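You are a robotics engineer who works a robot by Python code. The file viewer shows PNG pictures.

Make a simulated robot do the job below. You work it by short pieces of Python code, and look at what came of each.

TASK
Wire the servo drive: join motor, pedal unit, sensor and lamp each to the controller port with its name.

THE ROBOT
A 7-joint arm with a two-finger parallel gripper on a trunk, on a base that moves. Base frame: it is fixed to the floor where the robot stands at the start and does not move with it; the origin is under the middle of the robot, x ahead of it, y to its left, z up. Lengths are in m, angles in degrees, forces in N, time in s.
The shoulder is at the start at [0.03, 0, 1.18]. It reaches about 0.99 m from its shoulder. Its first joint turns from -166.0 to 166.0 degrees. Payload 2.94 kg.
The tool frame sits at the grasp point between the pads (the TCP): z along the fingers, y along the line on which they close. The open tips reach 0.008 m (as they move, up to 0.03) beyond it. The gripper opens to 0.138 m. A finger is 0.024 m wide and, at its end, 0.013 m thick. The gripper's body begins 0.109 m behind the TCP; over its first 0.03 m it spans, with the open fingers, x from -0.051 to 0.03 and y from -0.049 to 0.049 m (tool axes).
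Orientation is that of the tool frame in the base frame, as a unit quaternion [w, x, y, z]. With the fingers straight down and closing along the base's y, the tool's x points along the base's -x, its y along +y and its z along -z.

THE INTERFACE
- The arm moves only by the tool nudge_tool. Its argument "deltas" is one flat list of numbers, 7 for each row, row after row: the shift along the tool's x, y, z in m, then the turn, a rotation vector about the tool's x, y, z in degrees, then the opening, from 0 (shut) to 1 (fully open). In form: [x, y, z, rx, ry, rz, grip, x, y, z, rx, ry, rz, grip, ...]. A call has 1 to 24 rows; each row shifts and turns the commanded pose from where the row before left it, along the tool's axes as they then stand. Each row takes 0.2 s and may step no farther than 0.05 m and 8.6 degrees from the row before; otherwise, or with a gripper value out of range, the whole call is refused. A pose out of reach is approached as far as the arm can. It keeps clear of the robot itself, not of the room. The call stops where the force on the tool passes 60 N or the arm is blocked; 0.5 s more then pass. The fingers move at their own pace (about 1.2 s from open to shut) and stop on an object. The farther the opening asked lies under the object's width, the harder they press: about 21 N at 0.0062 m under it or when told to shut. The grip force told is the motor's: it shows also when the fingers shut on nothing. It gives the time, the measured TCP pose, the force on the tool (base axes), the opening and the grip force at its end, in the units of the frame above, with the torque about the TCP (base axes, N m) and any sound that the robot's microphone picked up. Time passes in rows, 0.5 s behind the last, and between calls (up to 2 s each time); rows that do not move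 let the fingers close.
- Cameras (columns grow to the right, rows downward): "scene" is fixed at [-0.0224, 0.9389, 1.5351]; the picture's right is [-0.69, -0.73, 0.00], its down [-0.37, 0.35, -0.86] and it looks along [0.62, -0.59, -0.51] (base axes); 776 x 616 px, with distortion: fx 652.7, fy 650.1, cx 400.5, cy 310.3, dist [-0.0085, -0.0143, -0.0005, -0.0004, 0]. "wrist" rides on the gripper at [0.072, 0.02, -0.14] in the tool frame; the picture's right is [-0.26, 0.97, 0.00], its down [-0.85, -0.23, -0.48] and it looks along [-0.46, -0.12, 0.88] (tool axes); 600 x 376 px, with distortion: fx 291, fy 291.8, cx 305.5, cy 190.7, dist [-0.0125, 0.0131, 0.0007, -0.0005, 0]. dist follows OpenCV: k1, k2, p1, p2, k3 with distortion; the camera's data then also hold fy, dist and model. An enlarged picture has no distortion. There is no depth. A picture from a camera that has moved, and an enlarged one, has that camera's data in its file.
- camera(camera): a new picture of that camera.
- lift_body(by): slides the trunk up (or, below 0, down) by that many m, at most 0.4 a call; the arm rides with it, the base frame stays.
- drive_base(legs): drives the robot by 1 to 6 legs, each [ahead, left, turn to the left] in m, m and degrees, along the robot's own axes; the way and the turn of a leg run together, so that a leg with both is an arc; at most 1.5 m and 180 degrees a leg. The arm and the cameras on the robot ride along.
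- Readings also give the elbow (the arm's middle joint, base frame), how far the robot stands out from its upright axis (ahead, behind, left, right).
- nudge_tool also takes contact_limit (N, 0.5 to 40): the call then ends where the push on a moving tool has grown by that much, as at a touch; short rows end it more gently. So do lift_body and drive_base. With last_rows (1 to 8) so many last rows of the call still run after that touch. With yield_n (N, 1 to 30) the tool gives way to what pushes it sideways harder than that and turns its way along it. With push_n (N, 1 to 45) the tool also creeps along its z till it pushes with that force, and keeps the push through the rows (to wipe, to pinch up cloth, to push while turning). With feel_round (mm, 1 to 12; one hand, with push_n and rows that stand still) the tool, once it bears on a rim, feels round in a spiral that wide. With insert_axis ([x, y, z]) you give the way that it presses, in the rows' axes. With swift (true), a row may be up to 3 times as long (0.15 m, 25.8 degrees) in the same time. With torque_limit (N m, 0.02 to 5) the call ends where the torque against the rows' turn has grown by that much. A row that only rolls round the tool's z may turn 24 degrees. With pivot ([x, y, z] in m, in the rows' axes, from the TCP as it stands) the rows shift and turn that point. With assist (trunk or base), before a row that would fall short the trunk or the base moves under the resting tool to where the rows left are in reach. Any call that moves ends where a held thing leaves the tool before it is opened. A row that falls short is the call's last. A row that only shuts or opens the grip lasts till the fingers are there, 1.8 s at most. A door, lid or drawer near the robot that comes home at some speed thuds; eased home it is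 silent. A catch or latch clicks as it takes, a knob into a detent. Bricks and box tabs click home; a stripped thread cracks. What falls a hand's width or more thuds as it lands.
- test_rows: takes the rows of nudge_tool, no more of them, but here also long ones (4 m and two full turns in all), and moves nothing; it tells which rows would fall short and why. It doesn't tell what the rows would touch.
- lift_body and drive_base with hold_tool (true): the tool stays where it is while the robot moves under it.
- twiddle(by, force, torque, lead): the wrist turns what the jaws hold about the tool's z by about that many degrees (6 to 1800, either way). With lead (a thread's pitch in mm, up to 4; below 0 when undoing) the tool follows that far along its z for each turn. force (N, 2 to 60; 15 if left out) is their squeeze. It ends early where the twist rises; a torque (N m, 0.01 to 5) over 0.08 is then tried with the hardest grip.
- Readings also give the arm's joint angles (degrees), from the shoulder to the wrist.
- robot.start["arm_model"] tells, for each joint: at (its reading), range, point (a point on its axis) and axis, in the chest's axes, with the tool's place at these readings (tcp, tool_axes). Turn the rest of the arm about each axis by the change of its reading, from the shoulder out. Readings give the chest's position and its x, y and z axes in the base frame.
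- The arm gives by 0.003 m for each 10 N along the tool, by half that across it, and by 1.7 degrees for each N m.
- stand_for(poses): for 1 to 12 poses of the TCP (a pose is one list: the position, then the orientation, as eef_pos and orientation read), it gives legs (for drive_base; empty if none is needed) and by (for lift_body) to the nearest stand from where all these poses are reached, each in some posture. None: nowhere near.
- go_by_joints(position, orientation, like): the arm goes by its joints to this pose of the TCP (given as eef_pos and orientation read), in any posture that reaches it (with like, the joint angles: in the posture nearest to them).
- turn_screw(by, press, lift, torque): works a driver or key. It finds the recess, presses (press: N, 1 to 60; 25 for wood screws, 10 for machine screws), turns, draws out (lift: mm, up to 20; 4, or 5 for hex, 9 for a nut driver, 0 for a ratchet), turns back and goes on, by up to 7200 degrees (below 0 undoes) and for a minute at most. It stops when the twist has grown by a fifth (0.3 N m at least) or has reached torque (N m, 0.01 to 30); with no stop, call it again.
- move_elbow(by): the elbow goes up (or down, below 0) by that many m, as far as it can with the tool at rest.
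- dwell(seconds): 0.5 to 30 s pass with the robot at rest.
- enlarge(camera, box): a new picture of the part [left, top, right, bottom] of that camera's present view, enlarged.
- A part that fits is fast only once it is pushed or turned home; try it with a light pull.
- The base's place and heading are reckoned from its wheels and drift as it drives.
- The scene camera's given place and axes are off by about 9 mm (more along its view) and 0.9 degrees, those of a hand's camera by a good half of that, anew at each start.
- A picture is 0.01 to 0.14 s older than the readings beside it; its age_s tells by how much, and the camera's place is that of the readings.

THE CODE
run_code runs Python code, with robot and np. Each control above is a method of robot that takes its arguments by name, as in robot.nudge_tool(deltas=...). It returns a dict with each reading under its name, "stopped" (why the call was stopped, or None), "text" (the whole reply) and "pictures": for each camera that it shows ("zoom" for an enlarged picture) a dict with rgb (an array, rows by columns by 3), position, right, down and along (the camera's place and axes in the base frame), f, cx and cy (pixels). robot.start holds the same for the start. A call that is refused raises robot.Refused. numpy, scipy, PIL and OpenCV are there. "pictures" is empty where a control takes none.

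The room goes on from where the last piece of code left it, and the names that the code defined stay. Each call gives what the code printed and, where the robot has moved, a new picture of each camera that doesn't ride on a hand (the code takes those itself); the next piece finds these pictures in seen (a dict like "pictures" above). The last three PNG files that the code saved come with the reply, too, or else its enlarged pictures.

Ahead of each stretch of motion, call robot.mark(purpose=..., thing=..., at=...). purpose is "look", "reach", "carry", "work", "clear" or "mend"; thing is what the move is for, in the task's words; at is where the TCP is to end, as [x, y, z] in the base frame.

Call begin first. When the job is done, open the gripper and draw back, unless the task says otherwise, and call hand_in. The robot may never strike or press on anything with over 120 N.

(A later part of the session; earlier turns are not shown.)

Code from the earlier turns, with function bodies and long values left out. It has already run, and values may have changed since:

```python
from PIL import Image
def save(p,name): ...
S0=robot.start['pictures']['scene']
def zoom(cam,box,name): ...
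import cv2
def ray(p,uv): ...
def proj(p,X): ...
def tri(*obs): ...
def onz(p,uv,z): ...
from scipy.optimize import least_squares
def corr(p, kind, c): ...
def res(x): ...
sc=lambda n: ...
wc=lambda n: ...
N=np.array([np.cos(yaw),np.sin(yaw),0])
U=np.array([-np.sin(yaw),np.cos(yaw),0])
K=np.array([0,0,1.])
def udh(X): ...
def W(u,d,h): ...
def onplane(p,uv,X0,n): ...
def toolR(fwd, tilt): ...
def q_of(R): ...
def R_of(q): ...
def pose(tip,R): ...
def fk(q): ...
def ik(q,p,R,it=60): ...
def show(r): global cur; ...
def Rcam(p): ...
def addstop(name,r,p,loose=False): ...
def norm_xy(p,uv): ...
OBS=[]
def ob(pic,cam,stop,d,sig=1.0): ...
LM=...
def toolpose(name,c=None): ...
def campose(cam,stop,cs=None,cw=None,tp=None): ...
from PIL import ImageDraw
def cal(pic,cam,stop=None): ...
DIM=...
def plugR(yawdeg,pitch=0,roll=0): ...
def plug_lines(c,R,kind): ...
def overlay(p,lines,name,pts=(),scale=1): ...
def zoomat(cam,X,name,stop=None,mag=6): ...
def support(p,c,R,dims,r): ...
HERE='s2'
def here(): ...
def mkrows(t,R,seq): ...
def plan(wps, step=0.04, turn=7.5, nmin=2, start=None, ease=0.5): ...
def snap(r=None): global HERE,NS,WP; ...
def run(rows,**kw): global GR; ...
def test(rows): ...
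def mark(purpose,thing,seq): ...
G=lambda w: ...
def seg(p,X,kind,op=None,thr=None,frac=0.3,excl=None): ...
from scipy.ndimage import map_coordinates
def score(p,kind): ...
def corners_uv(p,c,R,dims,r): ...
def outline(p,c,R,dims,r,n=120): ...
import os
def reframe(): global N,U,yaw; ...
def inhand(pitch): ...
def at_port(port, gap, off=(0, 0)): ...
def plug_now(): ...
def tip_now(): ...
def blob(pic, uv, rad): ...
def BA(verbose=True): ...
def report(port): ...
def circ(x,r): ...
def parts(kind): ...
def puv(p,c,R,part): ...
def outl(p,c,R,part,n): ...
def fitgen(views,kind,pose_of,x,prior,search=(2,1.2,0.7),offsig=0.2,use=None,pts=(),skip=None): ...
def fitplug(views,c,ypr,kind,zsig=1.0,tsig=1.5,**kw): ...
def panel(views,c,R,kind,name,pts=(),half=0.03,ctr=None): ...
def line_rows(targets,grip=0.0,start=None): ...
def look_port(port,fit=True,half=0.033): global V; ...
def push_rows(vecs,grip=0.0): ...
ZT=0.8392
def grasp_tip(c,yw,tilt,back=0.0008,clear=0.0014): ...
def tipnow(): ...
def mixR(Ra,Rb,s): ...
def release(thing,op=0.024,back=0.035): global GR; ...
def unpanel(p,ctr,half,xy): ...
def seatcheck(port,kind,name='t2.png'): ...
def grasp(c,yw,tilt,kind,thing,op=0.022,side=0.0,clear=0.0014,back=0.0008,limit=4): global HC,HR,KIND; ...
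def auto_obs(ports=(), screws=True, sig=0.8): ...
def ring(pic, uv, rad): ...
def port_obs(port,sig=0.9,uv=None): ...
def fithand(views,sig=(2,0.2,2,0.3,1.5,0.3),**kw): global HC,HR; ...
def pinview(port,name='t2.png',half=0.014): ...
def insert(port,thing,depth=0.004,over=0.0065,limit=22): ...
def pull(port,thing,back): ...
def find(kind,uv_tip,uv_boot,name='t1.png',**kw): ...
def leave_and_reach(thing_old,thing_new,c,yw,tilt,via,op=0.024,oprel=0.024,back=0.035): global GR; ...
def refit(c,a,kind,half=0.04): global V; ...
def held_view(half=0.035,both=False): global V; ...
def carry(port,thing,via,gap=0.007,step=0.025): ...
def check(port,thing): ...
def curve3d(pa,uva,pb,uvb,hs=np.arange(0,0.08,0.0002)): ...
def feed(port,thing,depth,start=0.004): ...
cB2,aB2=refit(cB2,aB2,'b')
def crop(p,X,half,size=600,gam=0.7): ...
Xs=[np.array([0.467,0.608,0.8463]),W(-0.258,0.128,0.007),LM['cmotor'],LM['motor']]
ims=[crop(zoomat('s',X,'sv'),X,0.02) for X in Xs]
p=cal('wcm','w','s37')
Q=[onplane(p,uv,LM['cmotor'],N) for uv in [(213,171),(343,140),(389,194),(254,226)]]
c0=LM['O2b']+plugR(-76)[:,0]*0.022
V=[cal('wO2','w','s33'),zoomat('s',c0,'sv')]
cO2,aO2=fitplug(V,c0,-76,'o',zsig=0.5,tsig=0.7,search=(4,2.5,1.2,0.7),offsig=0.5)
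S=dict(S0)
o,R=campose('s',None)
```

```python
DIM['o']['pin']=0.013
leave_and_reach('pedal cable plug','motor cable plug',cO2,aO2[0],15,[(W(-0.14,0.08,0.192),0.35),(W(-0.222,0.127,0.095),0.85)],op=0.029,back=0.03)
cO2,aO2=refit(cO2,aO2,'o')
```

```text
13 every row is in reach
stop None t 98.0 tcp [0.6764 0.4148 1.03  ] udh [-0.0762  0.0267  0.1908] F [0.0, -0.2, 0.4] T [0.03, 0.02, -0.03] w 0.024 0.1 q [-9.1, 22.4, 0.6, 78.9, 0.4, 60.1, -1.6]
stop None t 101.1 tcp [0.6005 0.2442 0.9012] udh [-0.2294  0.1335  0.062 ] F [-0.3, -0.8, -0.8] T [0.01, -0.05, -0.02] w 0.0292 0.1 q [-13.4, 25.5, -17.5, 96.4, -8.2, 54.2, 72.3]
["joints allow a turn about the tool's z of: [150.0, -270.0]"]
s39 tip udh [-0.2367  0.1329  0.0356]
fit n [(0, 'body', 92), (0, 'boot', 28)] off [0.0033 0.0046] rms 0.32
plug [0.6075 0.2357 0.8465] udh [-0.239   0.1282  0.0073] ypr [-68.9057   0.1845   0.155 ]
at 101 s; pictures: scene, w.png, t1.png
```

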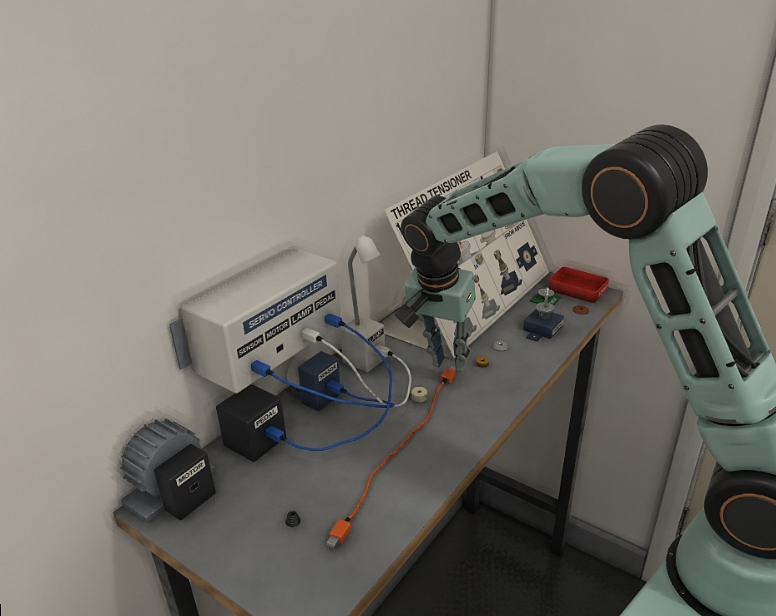

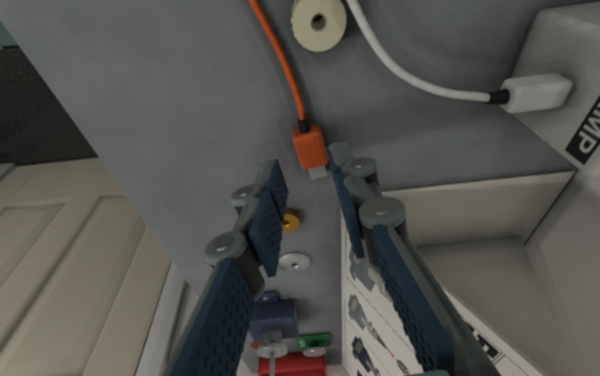

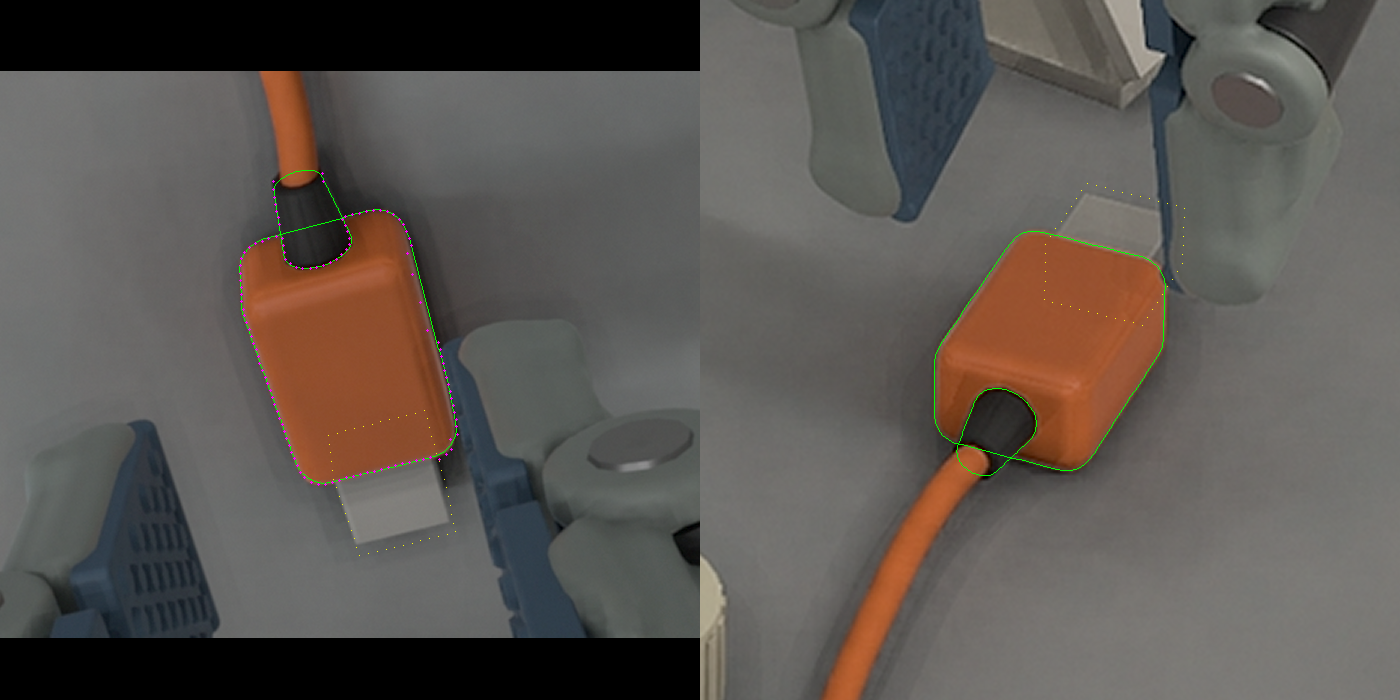

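```python
def rect_fit(p,port):
    g=np.log(cv2.GaussianBlur(p['rgb'].astype(np.float32).mean(2),(0,0),0.7)+10);X=LM[port];mm=p['f']/((X-p['position'])@p['along'])*0.001
    C=np.array([proj(p,X+U*a*0.00655+K*b*0.00448) for a,b in[(-1,-1),(1,-1),(1,1),(-1,1)]]);q=[];nn=[]
    for i in range(4):
        a,b=C[i],C[(i+1)%4];n=np.array([b[1]-a[1],a[0]-b[0]]);n/=np.linalg.norm(n);n*=np.sign(n@(a-C.mean(0)))
        for s in np.linspace(.15,.85,12): q.append(a+(b-a)*s);nn.append(n)
    q=np.array(q);nn=np.array(nn);sh=np.zeros(2)
    for se in(2,1,0.6):
        ts=np.arange(-se*mm,se*mm,0.25);P_=(q+sh)[:,None]+ts[None,:,None]*nn[:,None];smp=lambda Q:map_coordinates(g,[Q[...,1],Q[...,0]],order=1,mode='nearest')
        d=smp(P_+nn[:,None]*1.2)-smp(P_-nn[:,None]*1.2);j=d.argmax(1);ok=d.max(1)>0.6*np.percentile(d.max(1),75)
        sh=sh+least_squares(lambda x:nn[ok]@x-ts[j][ok],[0,0],loss='cauchy',f_scale=0.8).x
    print(port,'rect shift mm',sh/mm,'n',ok.reshape(4,12).sum(1)); return proj(p,X)+sh
def rect_obs(port,scene=False):
    nm='p'+port+HERE;p=zoomat('w',LM[port],nm,HERE,5);os.remove(nm+'.png');ob(nm,'w',HERE,{port:rect_fit(p,port)},0.9)
    if scene:
        p=zoomat('s',LM[port],nm+'s');os.remove(nm+'s.png');ob(nm+'s','s',None,{port:rect_fit(p,port)},0.6)
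for port in('cmotor','motor'):
    p=zoomat('s',LM[port],'r'+port);os.remove('r'+port+'.png');ob('r'+port,'s',None,{port:rect_fit(p,port)},0.6)
if grasp(cO2,-69.2,15,'o','motor cable plug',op=0.029,back=0.0015,clear=0.0022):
    held_view()
    if 0.018<cur['gripper_width']<0.020:
        carry('cmotor','motor cable plug to controller port MOTOR',[(W(-0.228,0.138,0.045),0.04),(W(-0.12,0.185,0.14),0.35),(W(0.0,0.135,0.185),0.8),(W(0.026,0.065,0.171),0.98)],step=0.03)
        auto_obs(); rect_obs('cmotor'); SDL=BA(); look_port('cmotor'); pinview('cmotor',half=0.018)
```

```text
cmotor rect shift mm [-0.2368  0.0595] n [12 12 12 12]
motor rect shift mm [-0.0971 -0.4044] n [12 12 12 12]
stop None t 102.6 tcp [0.6059 0.244  0.8724] udh [-0.2306  0.1282  0.0332] F [0.5, 0.7, 0.2] T [0.02, 0.01, 0.01] w 0.0292 0.0 q [-12.8, 28.0, -17.0, 97.7, -7.6, 50.0, 72.0]
stop None t 103.4 tcp [0.6058 0.2441 0.8725] udh [-0.2305  0.1283  0.0333] F [-0.9, 0.5, 0.5] T [-0.01, -0.02, 0.0] w 0.0192 21.1 q [-12.8, 28.0, -17.0, 97.7, -7.6, 50.0, 72.1]
['mean force: [-0.19, 0.13, 0.03]', "joints allow a turn about the tool's z of: [150.0, -270.0]"]
s40 tip udh [-0.2372  0.1271  0.0071]
in hand [-0.0016  0.      0.0274]
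fit n [(0, 'body', 67), (0, 'boot', 27)] off [0.0162 0.0237] rms 0.28
in hand [-0.002   0.0001  0.0274] tilt 14.7 change [-0.4383  0.0044 -0.0441 -0.0198 -0.2962 -0.0382]
16 every row is in reach
stop None t 107.1 tcp [0.6352 0.5126 1.031 ] udh [0.0276 0.0487 0.1918] F [0.4, 0.5, -1.6] T [-0.05, -0.02, 0.0] w 0.0192 20.7 q [-21.3, 22.9, -0.2, 77.0, -2.9, 65.6, 11.0]
["joints allow a turn about the tool's z of: [190.0, -200.0]"]
s41 tip udh [0.027  0.0418 0.1654]
g_u1 [-0.7 -0.4] g_u2 [-0.5  0.2] g_l1 [-0.4 -0.1] g_l2 [0.9 2.9] 
cmotor rect shift mm [-0.5016  0.1638] n [12  8 12 12]
rms 0.41 bad [(('s', 's41', 'g_l2'), array([-1.1, -2.6]))]
scene [-0.0027  0.0054  0.0059] [ 0.3967 -0.141   1.098 ] wrist [-0.0022 -0.001   0.0053] [ 0.312   0.566  -0.0167]
this stop [-0.0005  0.0004  0.0002] [ 0.0007 -0.0282  0.0082]
fit n [(0, 'body', 68), (0, 'boot', 33), (1, 'boot', 33)] off [ 0.0925 -0.1188 -0.0358 -0.1074] rms 0.31
in hand [-0.0023  0.0002  0.0277] tilt 14.59 change [-0.2963  0.0799  0.3931 -0.0026 -0.1162 -0.1423]
pin end from port: u 0.0007 d 0.0116 h 0.0001 axis yaw 0.26 pitch 0.24 roll -0.19
at 107 s; pictures: scene, w.png, t1.png, t2.png
```

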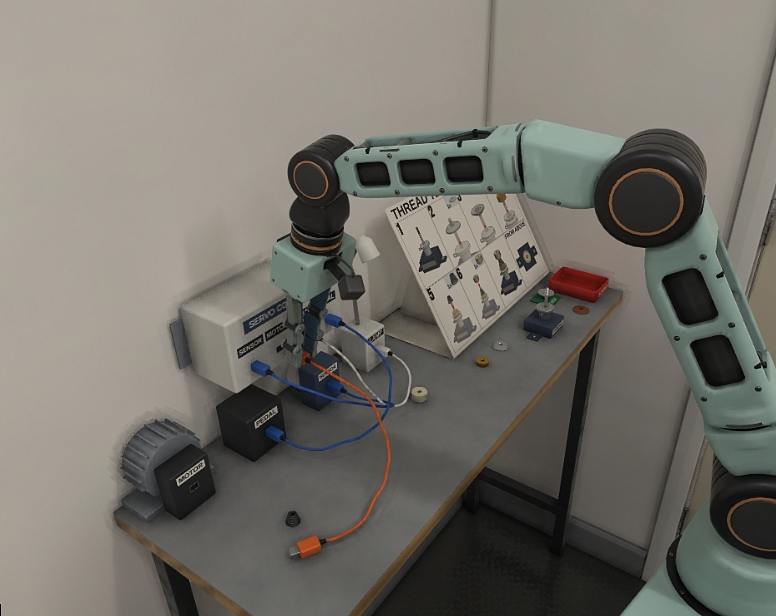

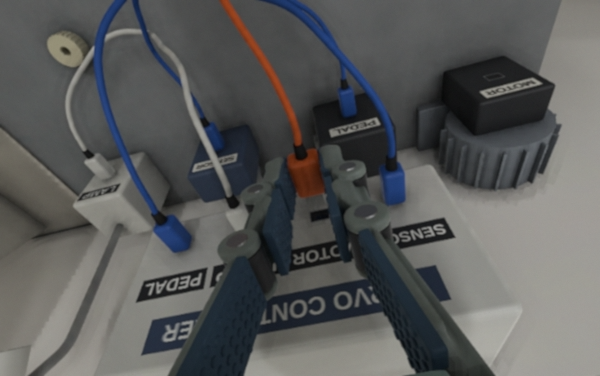

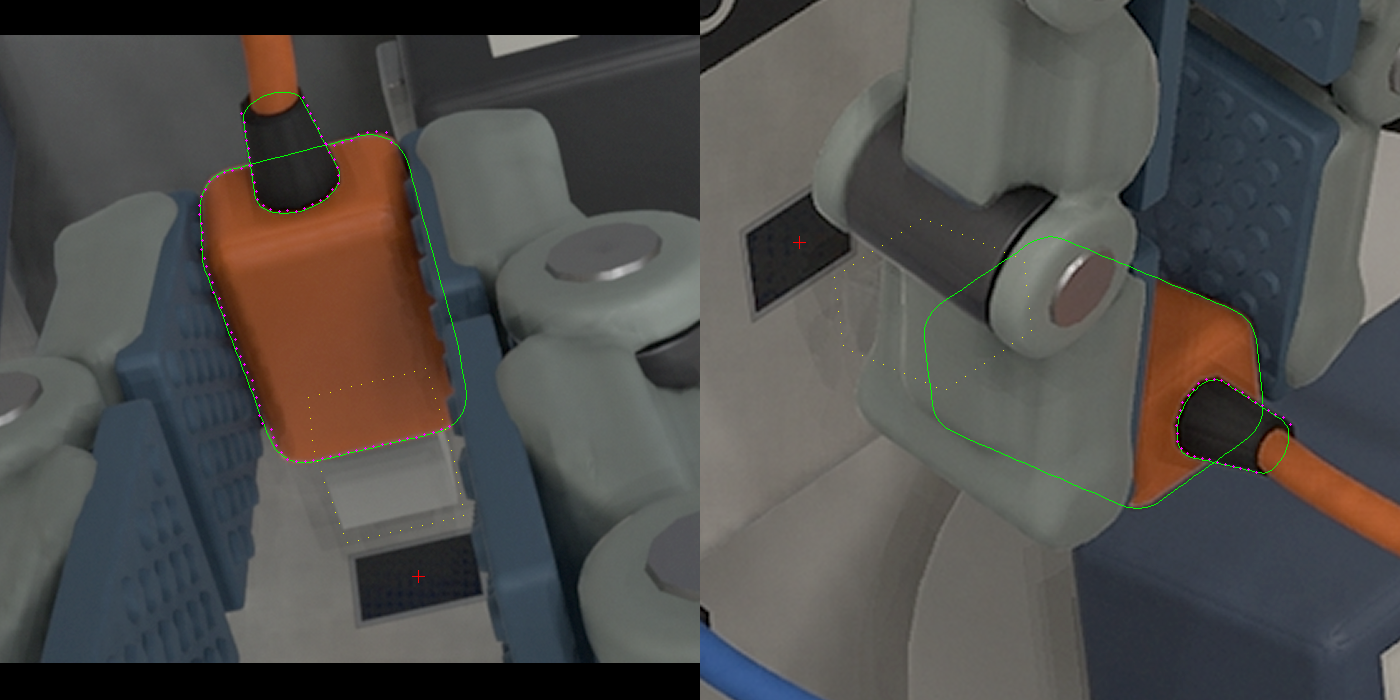

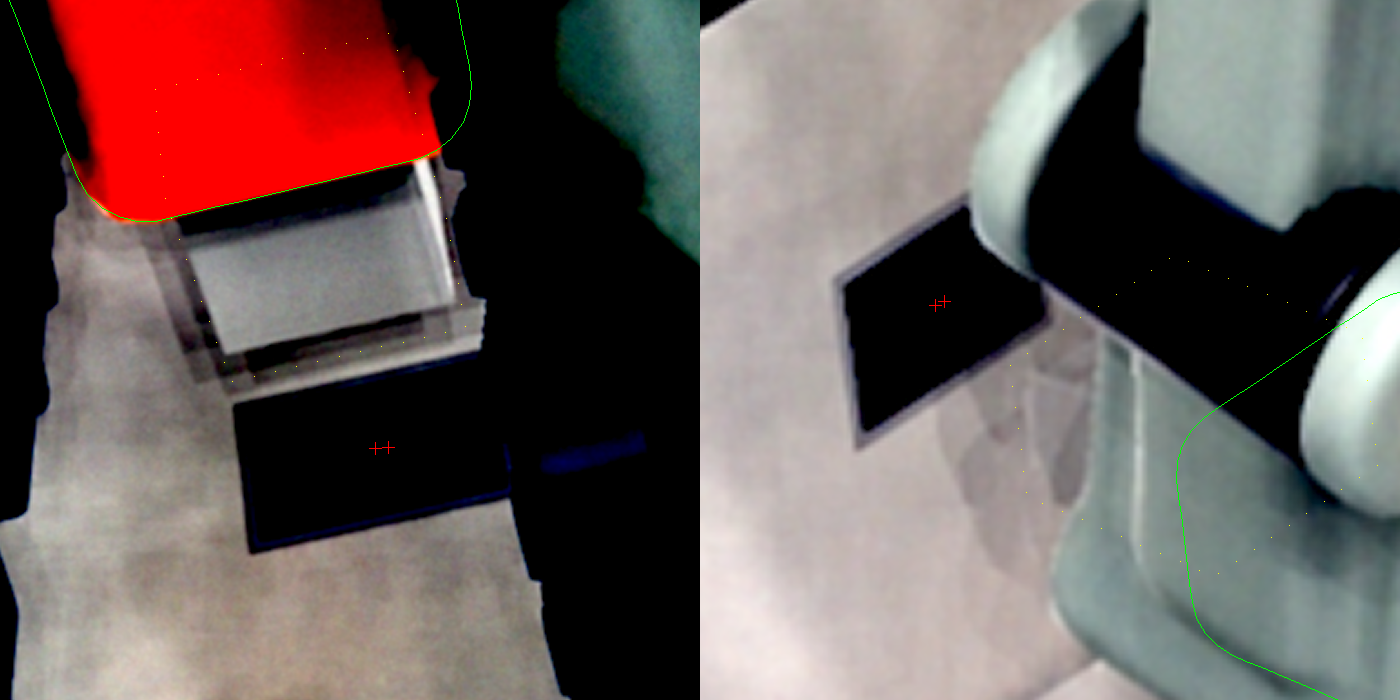

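```python
OBS[:]=[o for o in OBS if o[:3]!=('s','s41','g_l2')]; SDL=BA(False); look_port('cmotor'); os.remove('t1.png')
DIM['o']['pin']=0.0128
if insert('cmotor','motor cable plug into controller port MOTOR',depth=0.004,over=0.007): check('cmotor','motor cable plug')
```

```text
fit n [(0, 'body', 67), (0, 'boot', 32), (1, 'boot', 33)] off [ 0.104  -0.1038 -0.0112 -0.1044] rms 0.31
in hand [-0.0023  0.0002  0.0278] tilt 14.57 change [ 0.0086  0.0717  0.0313 -0.0085 -0.0208 -0.1478]
pin end from port: u 0.0007 d 0.0115 h 0.0001 axis yaw 0.27 pitch 0.24 roll -0.16
stop None t 108.5 tcp [0.6505 0.5151 1.0314] udh [0.0272 0.0332 0.1922] F [-3.2, -0.8, -1.2] T [0.0, 0.09, -0.05] w 0.0192 21.1 q [-21.0, 26.0, -0.2, 72.3, -2.7, 67.5, 10.5]
stop None t 110.8 tcp [0.6608 0.5169 1.0317] udh [0.027  0.0227 0.1925] F [-19.9, -4.9, 1.1] T [-0.07, 0.43, -0.03] w 0.0192 21.0 q [-20.5, 29.0, -0.2, 67.6, -2.2, 70.3, 10.3]
["joints allow a turn about the tool's z of: [180.0, -200.0]", 'heard: snap']
s42 tip udh [0.0268 0.0169 0.1655]
pin end from port: u -0.0002 d -0.0134 h -0.0007 axis yaw 0.00 pitch -1.08 roll 0.04
stop None t 112.1 tcp [0.6595 0.5169 1.0308] udh [0.0273 0.024  0.1916] F [5.2, 1.1, 0.2] T [0.02, -0.08, 0.02] w 0.0192 21.0 q [-20.7, 27.0, -0.2, 70.9, -2.5, 67.3, 10.6]
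['mean force: [4.24, 2.23, -0.35]', "joints allow a turn about the tool's z of: [180.0, -200.0]"]
s43 tip udh [0.0266 0.0172 0.165 ]
pin end from port: u -0.0003 d -0.0131 h -0.0004 axis yaw -0.06 pitch 0.42 roll 0.15
at 112 s; pictures: scene, w.png
```

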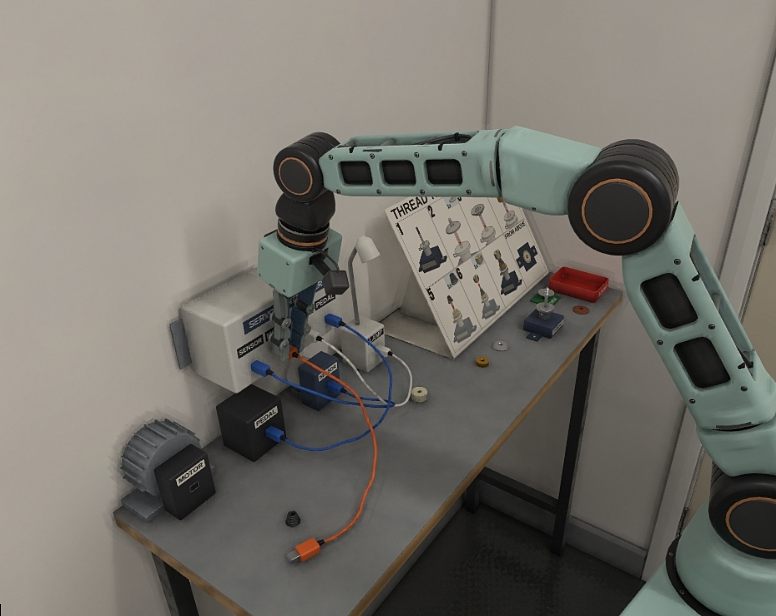

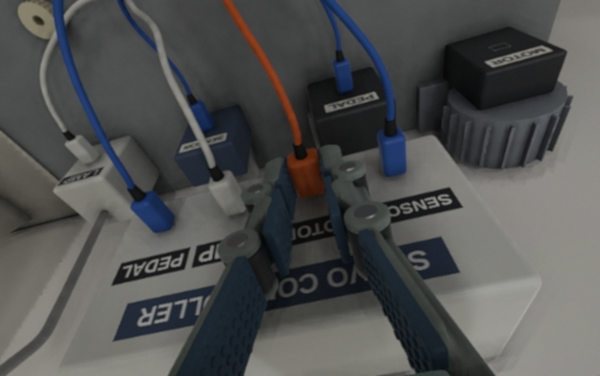

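```python
cO1,aO1=find('o',(288,557),(324,542),tsig=8)
print('spring',udh(LM['spring']))
```

```text
fit n [(0, 'body', 91), (0, 'boot', 32)] off [ 0.0015 -0.0064] rms 0.44
plug [0.4791 0.6403 0.8462] udh [0.1826 0.1778 0.007 ] ypr [73.8111 -8.7143 -1.8278]
spring [0.1556 0.1267 0.0164]
at 112 s; pictures: t1.png
```

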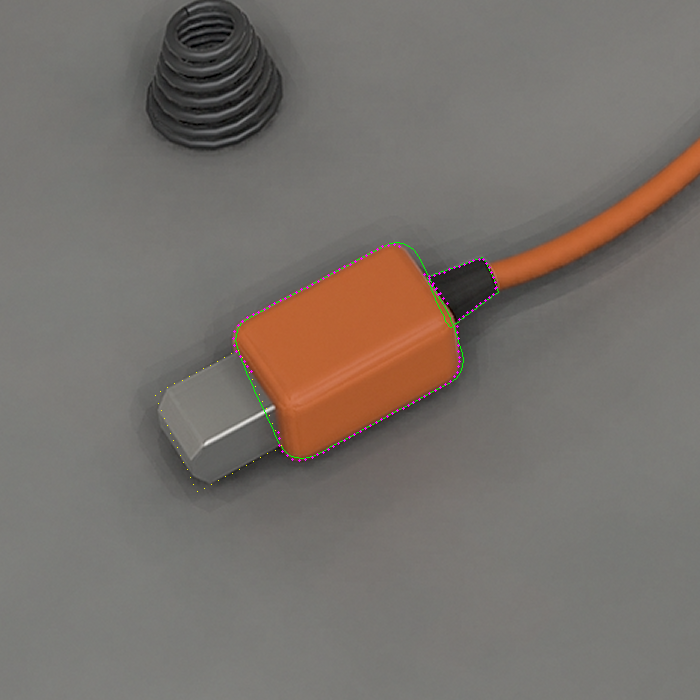

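```python
cO1[2]=ZT+0.0085
v=[zoomat('s',cO1,'svO')]; os.remove('svO.png'); cO1,aO1=fitplug(v,cO1,aO1,'o',zsig=0.3,tsig=5)
leave_and_reach('motor cable plug','motor cable, free plug',cO1,aO1[0],12,[(W(0.09,0.075,0.2),0.25),(W(0.172,0.162,0.105),0.8)],op=0.029,oprel=0.029,back=0.03)
V=[zoomat('w',cO1,'wv',HERE,4),cal('svO','s')]; os.remove('wv.png')
cO1,aO1=fitplug(V,cO1,aO1,'o',zsig=1,tsig=5,offsig=0.8,search=(3,2,1.2,0.7)); panel(V,cO1,plugR(*aO1),'o','t1.png',half=0.04)
```

```text
fit n [(0, 'body', 90), (0, 'boot', 33)] off [-0.0002 -0.005 ] rms 0.44
plug [0.478  0.641  0.8477] udh [0.1834 0.1788 0.0085] ypr [ 72.7745 -10.1239  -1.6262]
13 every row is in reach
stop None t 113.1 tcp [0.658  0.5154 1.0294] udh [0.0261 0.0258 0.1902] F [-0.1, -0.5, -0.3] T [0.0, -0.02, -0.04] w 0.0289 0.0 q [-20.6, 26.9, -0.2, 71.0, -2.5, 67.3, 10.5]
stop None t 116.2 tcp [0.4717 0.6322 0.9004] udh [0.176  0.1866 0.0612] F [0.1, 0.1, -0.3] T [0.01, -0.01, 0.01] w 0.0289 0.1 q [-22.1, 19.7, 16.2, 104.3, 2.0, 47.1, -36.9]
["joints allow a turn about the tool's z of: [250.0, -180.0]"]
s44 tip udh [0.1805 0.1849 0.0353]
fit n [(0, 'body', 102), (0, 'boot', 20), (1, 'body', 95), (1, 'boot', 24)] off [-0.1264 -0.4697 -0.7922  0.0968] rms 0.37
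plug [0.4778 0.6406 0.8475] udh [0.1831 0.1791 0.0083] ypr [80.8244 -0.2366 -0.9894]
at 116 s; pictures: scene, w.png, t1.png
```

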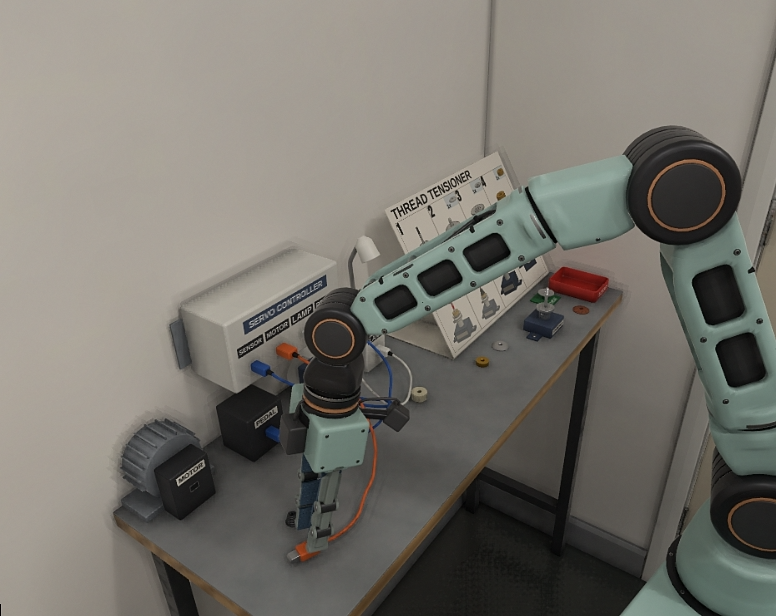

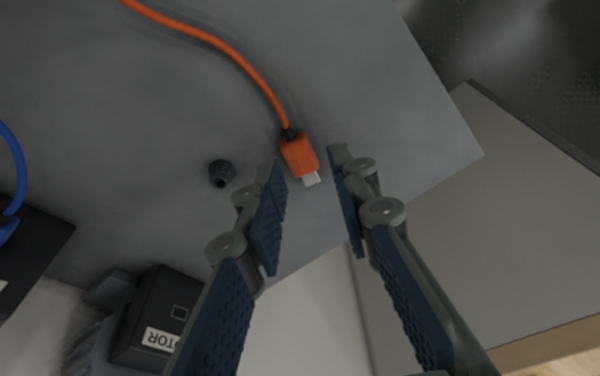

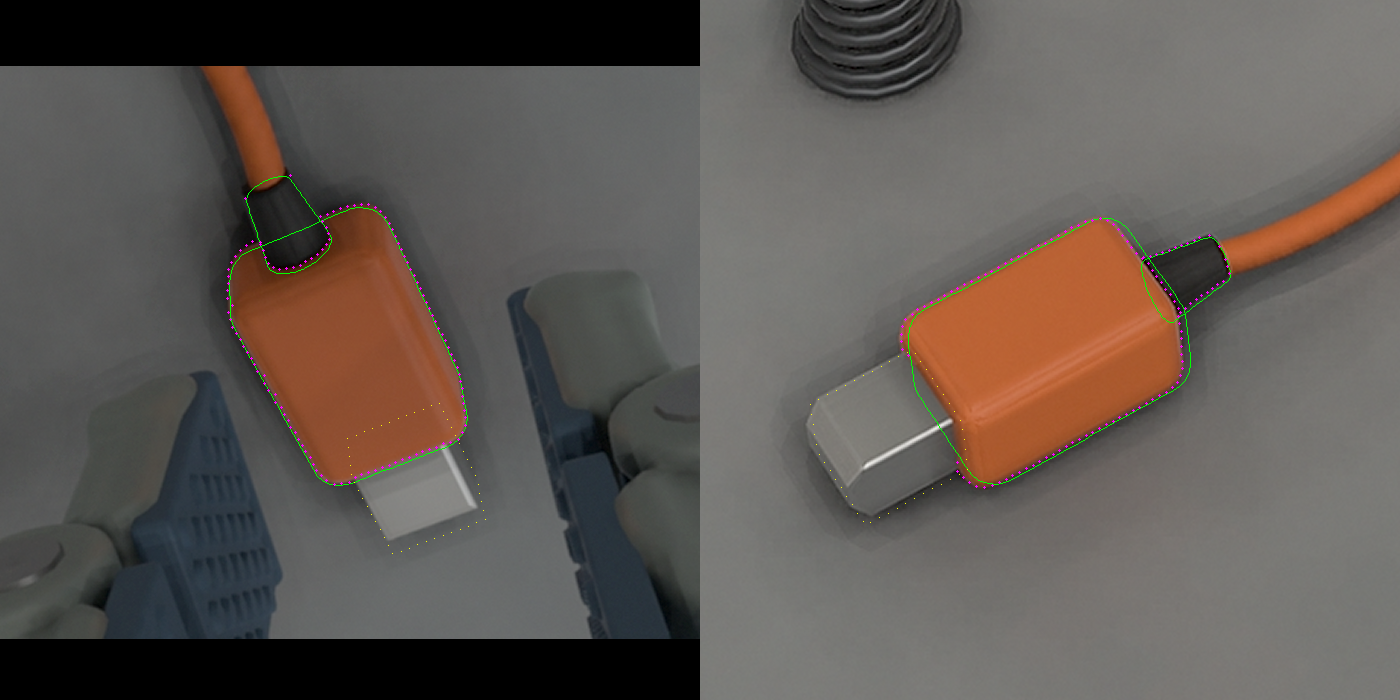

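```python
cO1[2]=ZT+0.0071
cO1,aO1=fitplug(V[:1],cO1,[aO1[0],0,0],'o',zsig=0.3,tsig=0.7)
if grasp(cO1,aO1[0],16,'o','motor cable, free plug',op=0.029,back=0.0015,clear=0.0022):
    held_view()
    if 0.018<cur['gripper_width']<0.020:
        carry('motor','motor cable plug to motor',[(W(0.186,0.175,0.04),0.08),(W(0.208,0.12,0.07),0.6),(W(0.212,0.062,0.047),0.96)],step=0.022)
        auto_obs(); rect_obs('motor'); SDL=BA(); look_port('motor'); pinview('motor',half=0.018)
```

```text
fit n [(0, 'body', 102), (0, 'boot', 20)] off [0.0156 0.054 ] rms 0.31
plug [0.4778 0.6406 0.8465] udh [0.1831 0.179  0.0073] ypr [80.926   0.2948  0.3501]
stop None t 117.8 tcp [0.4767 0.6311 0.8717] udh [0.174  0.1819 0.0325] F [-0.2, -0.2, -0.1] T [0.01, 0.03, -0.01] w 0.0289 0.1 q [-16.5, 22.5, 19.7, 107.1, 6.2, 40.8, -51.0]
stop None t 118.3 tcp [0.4766 0.6311 0.8717] udh [0.174  0.182  0.0325] F [-0.5, 1.0, -0.2] T [0.01, 0.01, 0.01] w 0.0188 20.8 q [-16.5, 22.5, 19.7, 107.1, 6.2, 40.8, -51.0]
['mean force: [-0.21, 0.24, -0.04]', "joints allow a turn about the tool's z of: [270.0, -170.0]"]
s45 tip udh [0.1811 0.1794 0.0067]
in hand [-0.002   0.      0.0271]
fit n [(0, 'body', 67), (0, 'boot', 25)] off [ 0.0815 -0.01  ] rms 0.39
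in hand [-0.0018  0.0002  0.027 ] tilt 15.51 change [ 0.204   0.0778 -0.1101 -0.0082 -0.4886 -0.1122]
12 every row is in reach
stop None t 121.1 tcp [0.6056 0.6944 0.9043] udh [0.2117 0.0434 0.0651] F [0.2, 0.1, -0.7] T [0.0, 0.01, -0.01] w 0.0188 21.4 q [-40.5, 38.0, -2.4, 74.0, -6.9, 54.5, 31.3]
["joints allow a turn about the tool's z of: [170.0, -230.0]"]
s46 tip udh [0.2116 0.0365 0.0379]
g_u1 [-3.1 -1.1] g_u2 [-6.3 -2.8] g_l1 [-2.1 -1.1] g_l2 [-2.4 -1. ] 
motor rect shift mm [-0.1754 -0.8779] n [12 10 12 12]
rms 0.44 bad [(('s', 's46', 'g_u2'), array([3.1, 1.5]))]
scene [-0.0022  0.0054  0.0059] [ 0.3927 -0.1656  1.0741] wrist [-0.0021 -0.001   0.0053] [ 0.3246  0.5684 -0.0465]
this stop [0.0005 0.0001 0.0002] [-0.0542 -0.0292 -0.0157]
fit n [(0, 'body', 68), (0, 'boot', 33), (1, 'boot', 34)] off [ 0.1067 -0.1246 -0.0037 -0.1473] rms 0.34
in hand [-0.0018  0.0001  0.0262] tilt 14.66 change [ 0.0522  0.0426 -0.8549  0.0304 -0.8501 -0.1552]
pin end from port: u 0.0005 d 0.0065 h -0.0008 axis yaw 0.22 pitch 0.88 roll -0.02
at 121 s; pictures: scene, w.png, t1.png, t2.png
```

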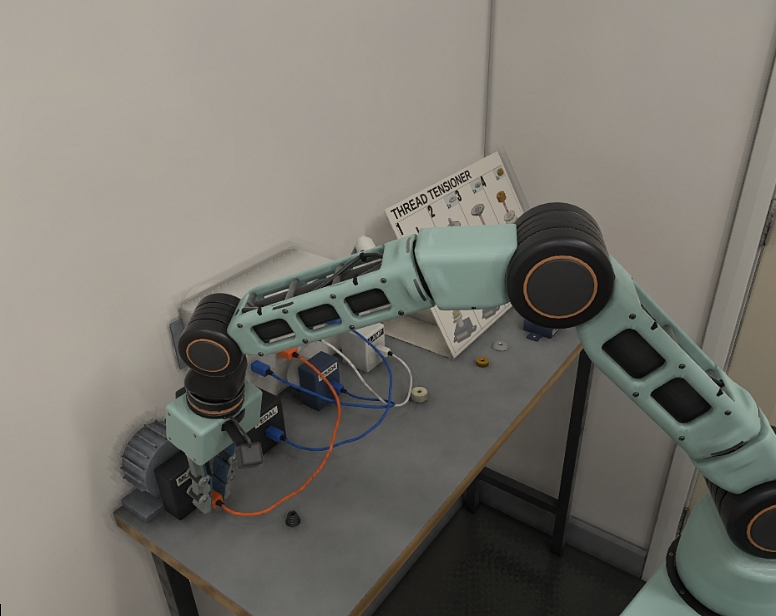

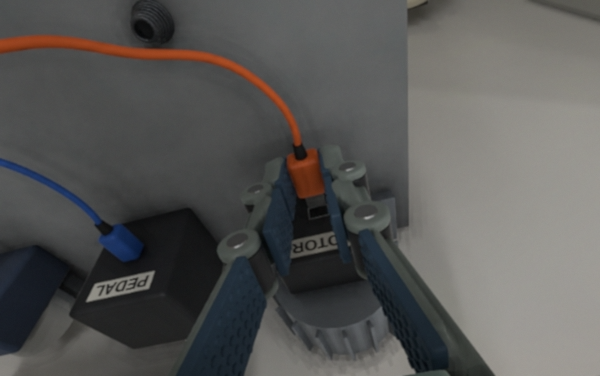

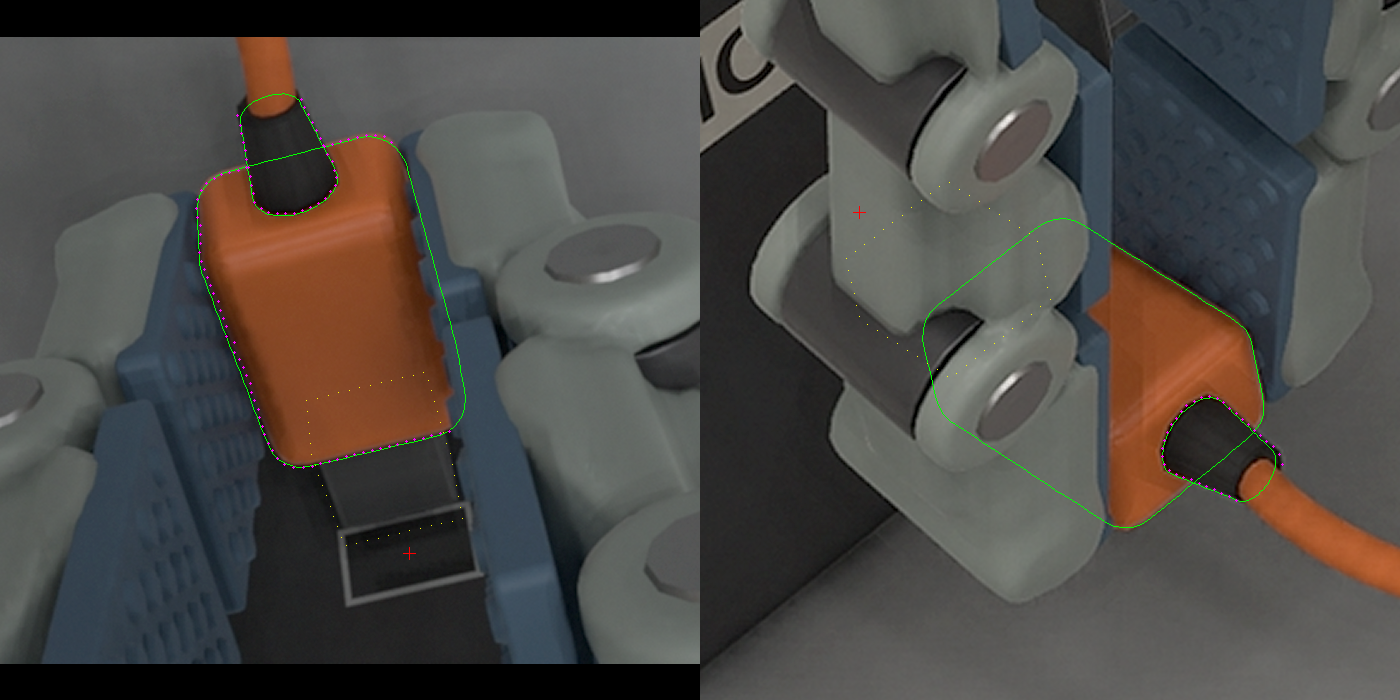

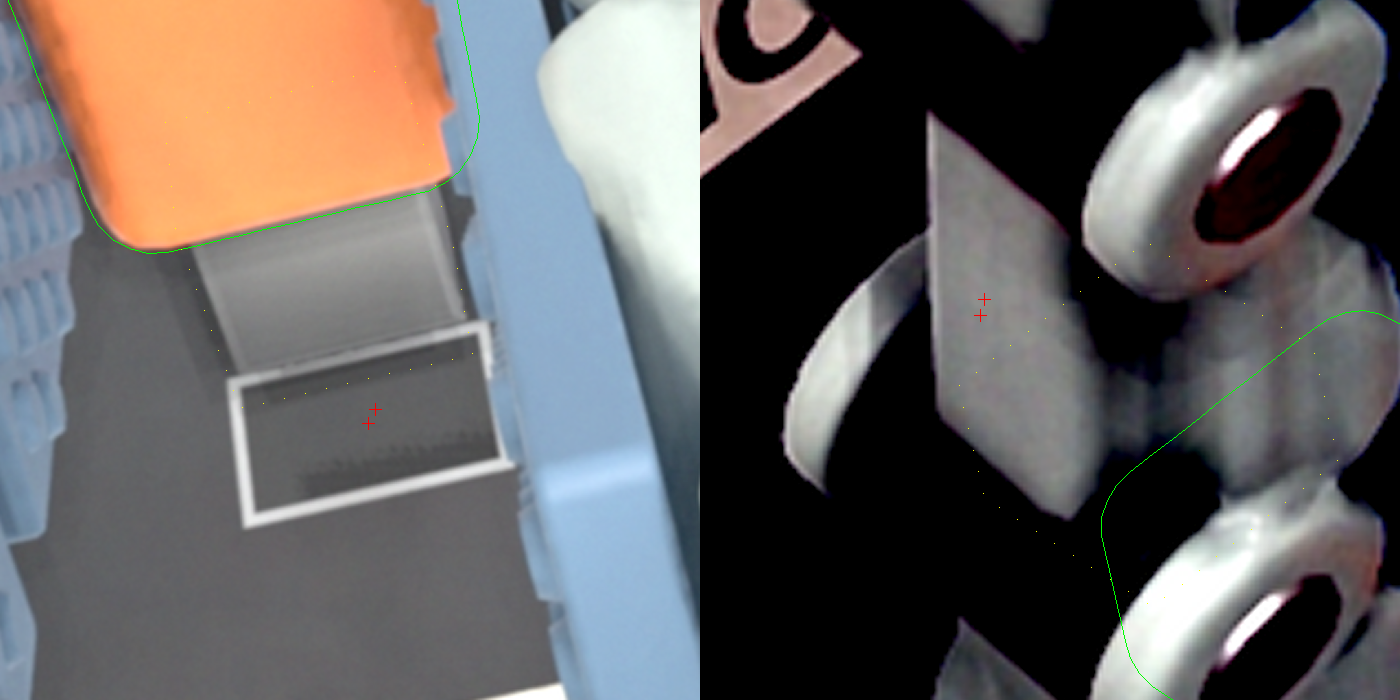

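```python
OBS[:]=[o for o in OBS if o[:3]!=('s','s46','g_u2')]; SDL=BA(False); HR=inhand(15.8); look_port('motor'); os.remove('t1.png')
HR=mixR(inhand(15.8),HR,0.5); report('motor')
if insert('motor','motor cable plug into motor',depth=0.004,over=0.0068): check('motor','motor cable plug')
```

```text
fit n [(0, 'body', 68), (0, 'boot', 33), (1, 'boot', 34)] off [ 0.0847 -0.1225 -0.0301 -0.1185] rms 0.35
in hand [-0.0018  0.0002  0.0261] tilt 14.93 change [ 0.0342  0.0569 -0.0543  0.0088 -0.8693 -0.1929]
pin end from port: u 0.0005 d 0.0067 h -0.0008 axis yaw 0.28 pitch 0.67 roll -0.01
pin end from port: u 0.0005 d 0.0067 h -0.0010 axis yaw 0.18 pitch 0.23 roll 0.02
stop None t 122.8 tcp [0.6147 0.696  0.9056] udh [0.2116 0.0341 0.0664] F [-2.3, 0.0, -1.5] T [0.0, 0.1, 0.02] w 0.0188 21.3 q [-39.8, 39.7, -2.3, 70.7, -6.5, 56.3, 30.7]
stop None t 124.8 tcp [0.6251 0.6979 0.9066] udh [0.2115 0.0236 0.0674] F [-13.7, -4.1, 0.7] T [-0.06, 0.3, -0.02] w 0.0188 20.4 q [-38.9, 42.0, -1.9, 66.5, -6.0, 58.8, 29.6]
["joints allow a turn about the tool's z of: [170.0, -220.0]", 'heard: snap']
s47 tip udh [0.2109 0.0169 0.0408]
pin end from port: u -0.0004 d -0.0124 h 0.0010 axis yaw -0.11 pitch -0.93 roll 0.07
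stop None t 126.1 tcp [0.6257 0.6982 0.9056] udh [0.2117 0.0229 0.0664] F [5.5, 2.1, -1.8] T [0.08, -0.14, 0.05] w 0.0188 20.8 q [-39.4, 40.8, -2.2, 68.9, -6.5, 56.5, 30.1]
['mean force: [2.36, 0.8, 0.8]', "joints allow a turn about the tool's z of: [170.0, -220.0]"]
s48 tip udh [0.2111 0.0166 0.0399]
pin end from port: u -0.0000 d -0.0127 h 0.0007 axis yaw 0.03 pitch 0.19 roll 0.18
at 126 s; pictures: scene, w.png
```

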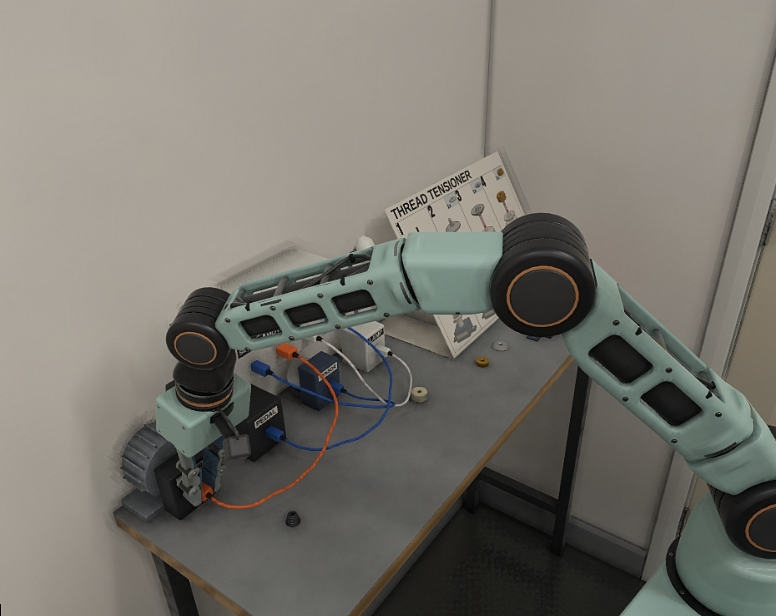

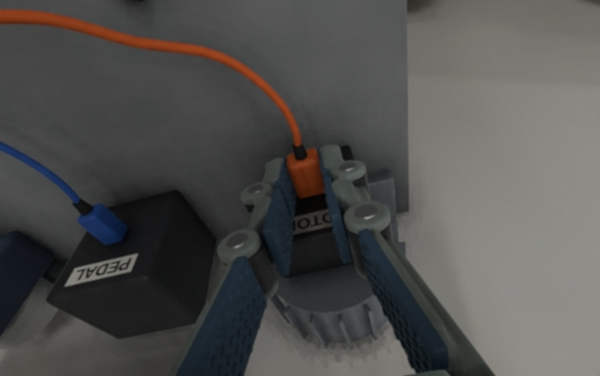

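```python
p0,Ra=tipnow(); gr=G(0.03); GR=gr; Rend=toolR(N,12)
rows,seq=plan([(p0-Ra[:,2]*0.04,Ra,gr),(W(0.17,0.11,0.18),Ra,gr),(W(0.0,0.27,0.30),Rend,1.0)],step=0.04); test(rows)
mark('clear','motor cable plug',seq)
r=robot.nudge_tool(deltas=[0,0,0,0,0,0,gr]); show(r)
r=run(rows)
_=zoom('scene',[150,280,450,540],'zf')
```

```text
12 rows; every row is in reach
stop None t 127.1 tcp [0.6257 0.698  0.9055] udh [0.2115 0.023  0.0663] F [-0.2, 0.3, 0.4] T [0.0, 0.0, 0.02] w 0.0299 0.0 q [-39.4, 40.8, -2.2, 68.9, -6.6, 56.4, 30.1]
stop None t 130.0 tcp [0.4176 0.4446 1.1671] udh [0.002  0.2752 0.3279] F [0.2, 0.1, 0.2] T [-0.03, 0.01, 0.0] w 0.1377 0.2 q [-32.6, -11.1, -7.1, 94.8, -4.6, 84.9, 14.4]
["joints allow a turn about the tool's z of: [160.0, -190.0]"]
s49 tip udh [0.0015 0.2697 0.3014]
at 130 s; pictures: scene, w.png, zf.png
```

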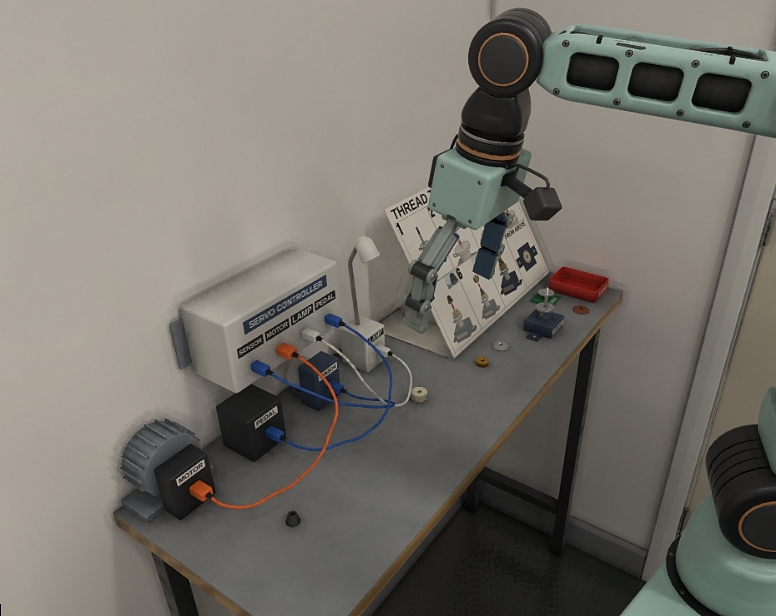

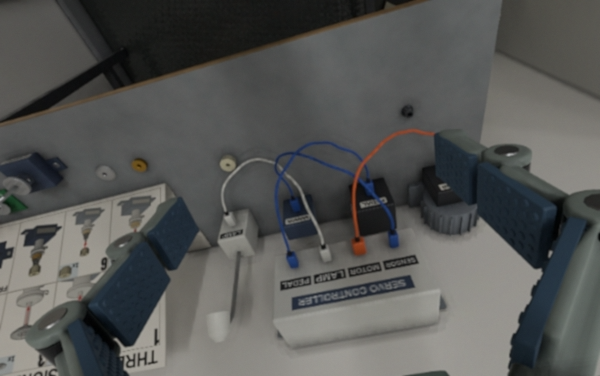

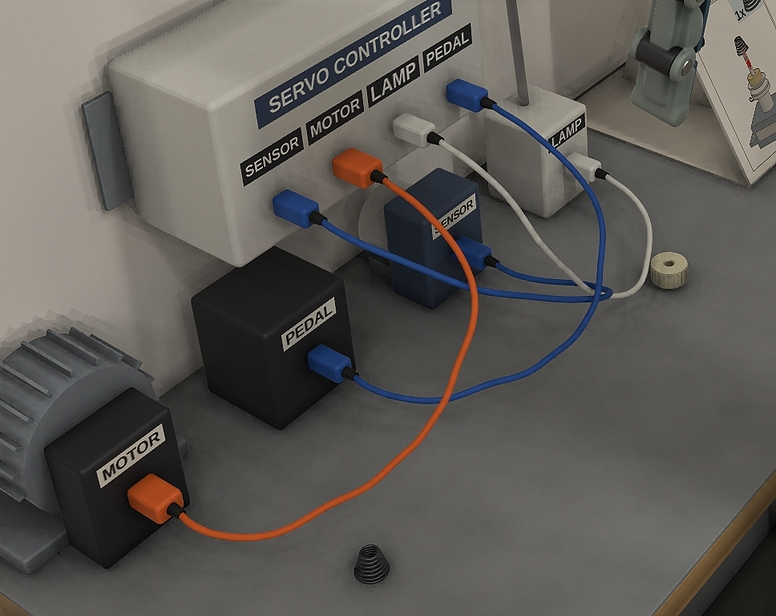

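```python
ims=[]
for port,kind in [('csensor','b'),('cmotor','o'),('clamp','w'),('cpedal','b'),('motor','o'),('pedal','b'),('sensor','b'),('lamp','w')]:
    print(port,end=' '); c=LM[port]-N*0.0141; v=[zoomat('s',c,'sv')]
    x=fitgen(v,kind,lambda x:(c-N*x[0]/1000,np.array([N,U,K]).T),np.zeros(1),lambda x:x/20,offsig=0.15); print('   stands out mm',x)
    panel(v,c,np.array([N,U,K]).T,kind,'tmp.png'); ims.append(np.array(Image.open('tmp.png').resize((380,380),Image.LANCZOS)))
os.remove('tmp.png'); os.remove('sv.png')
Image.fromarray(np.vstack([np.hstack(ims[:4]),np.hstack(ims[4:])])).save('t1.png')
zoom('wrist',[210,125,430,275],'wf2')
ims=[crop(zoomat('s',LM[k],'sv'),LM[k],0.025,300) for k in('spring','knob','brass','disc')]; os.remove('sv.png')
im=Image.fromarray(np.hstack(ims)); d=ImageDraw.Draw(im)
for i in range(4): d.line([(144+300*i,150),(156+300*i,150)],fill=(255,0,0)); d.line([(150+300*i,144),(150+300*i,156)],fill=(255,0,0))
im.save('t2.png')
```

```text
csensor fit n [(0, 'body', 99), (0, 'boot', 34)] off [-0.0358  0.1007] rms 0.4
   stands out mm [-0.3282]
cmotor fit n [(0, 'body', 100), (0, 'boot', 34)] off [-0.0377  0.1192] rms 0.41
   stands out mm [-0.2068]
clamp fit n [(0, 'body', 86), (0, 'boot', 35)] off [-0.0517  0.1554] rms 0.45
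   stands out mm [-0.2184]
cpedal fit n [(0, 'body', 99), (0, 'boot', 35)] off [-0.0539  0.1744] rms 0.51
   stands out mm [-0.0396]
motor fit n [(0, 'body', 91), (0, 'boot', 30)] off [ 0.153  -0.2811] rms 0.7
   stands out mm [-0.5823]
pedal fit n [(0, 'body', 99), (0, 'boot', 30)] off [-0.0678  0.0915] rms 0.64
   stands out mm [-0.3043]
sensor fit n [(0, 'body', 81), (0, 'boot', 34)] off [-0.0483  0.1128] rms 0.49
   stands out mm [-0.399]
lamp fit n [(0, 'body', 78), (0, 'boot', 34)] off [ 0.0257 -0.0511] rms 0.38
   stands out mm [-0.2995]
at 130 s; pictures: t1.png, wf2.png, t2.png
```

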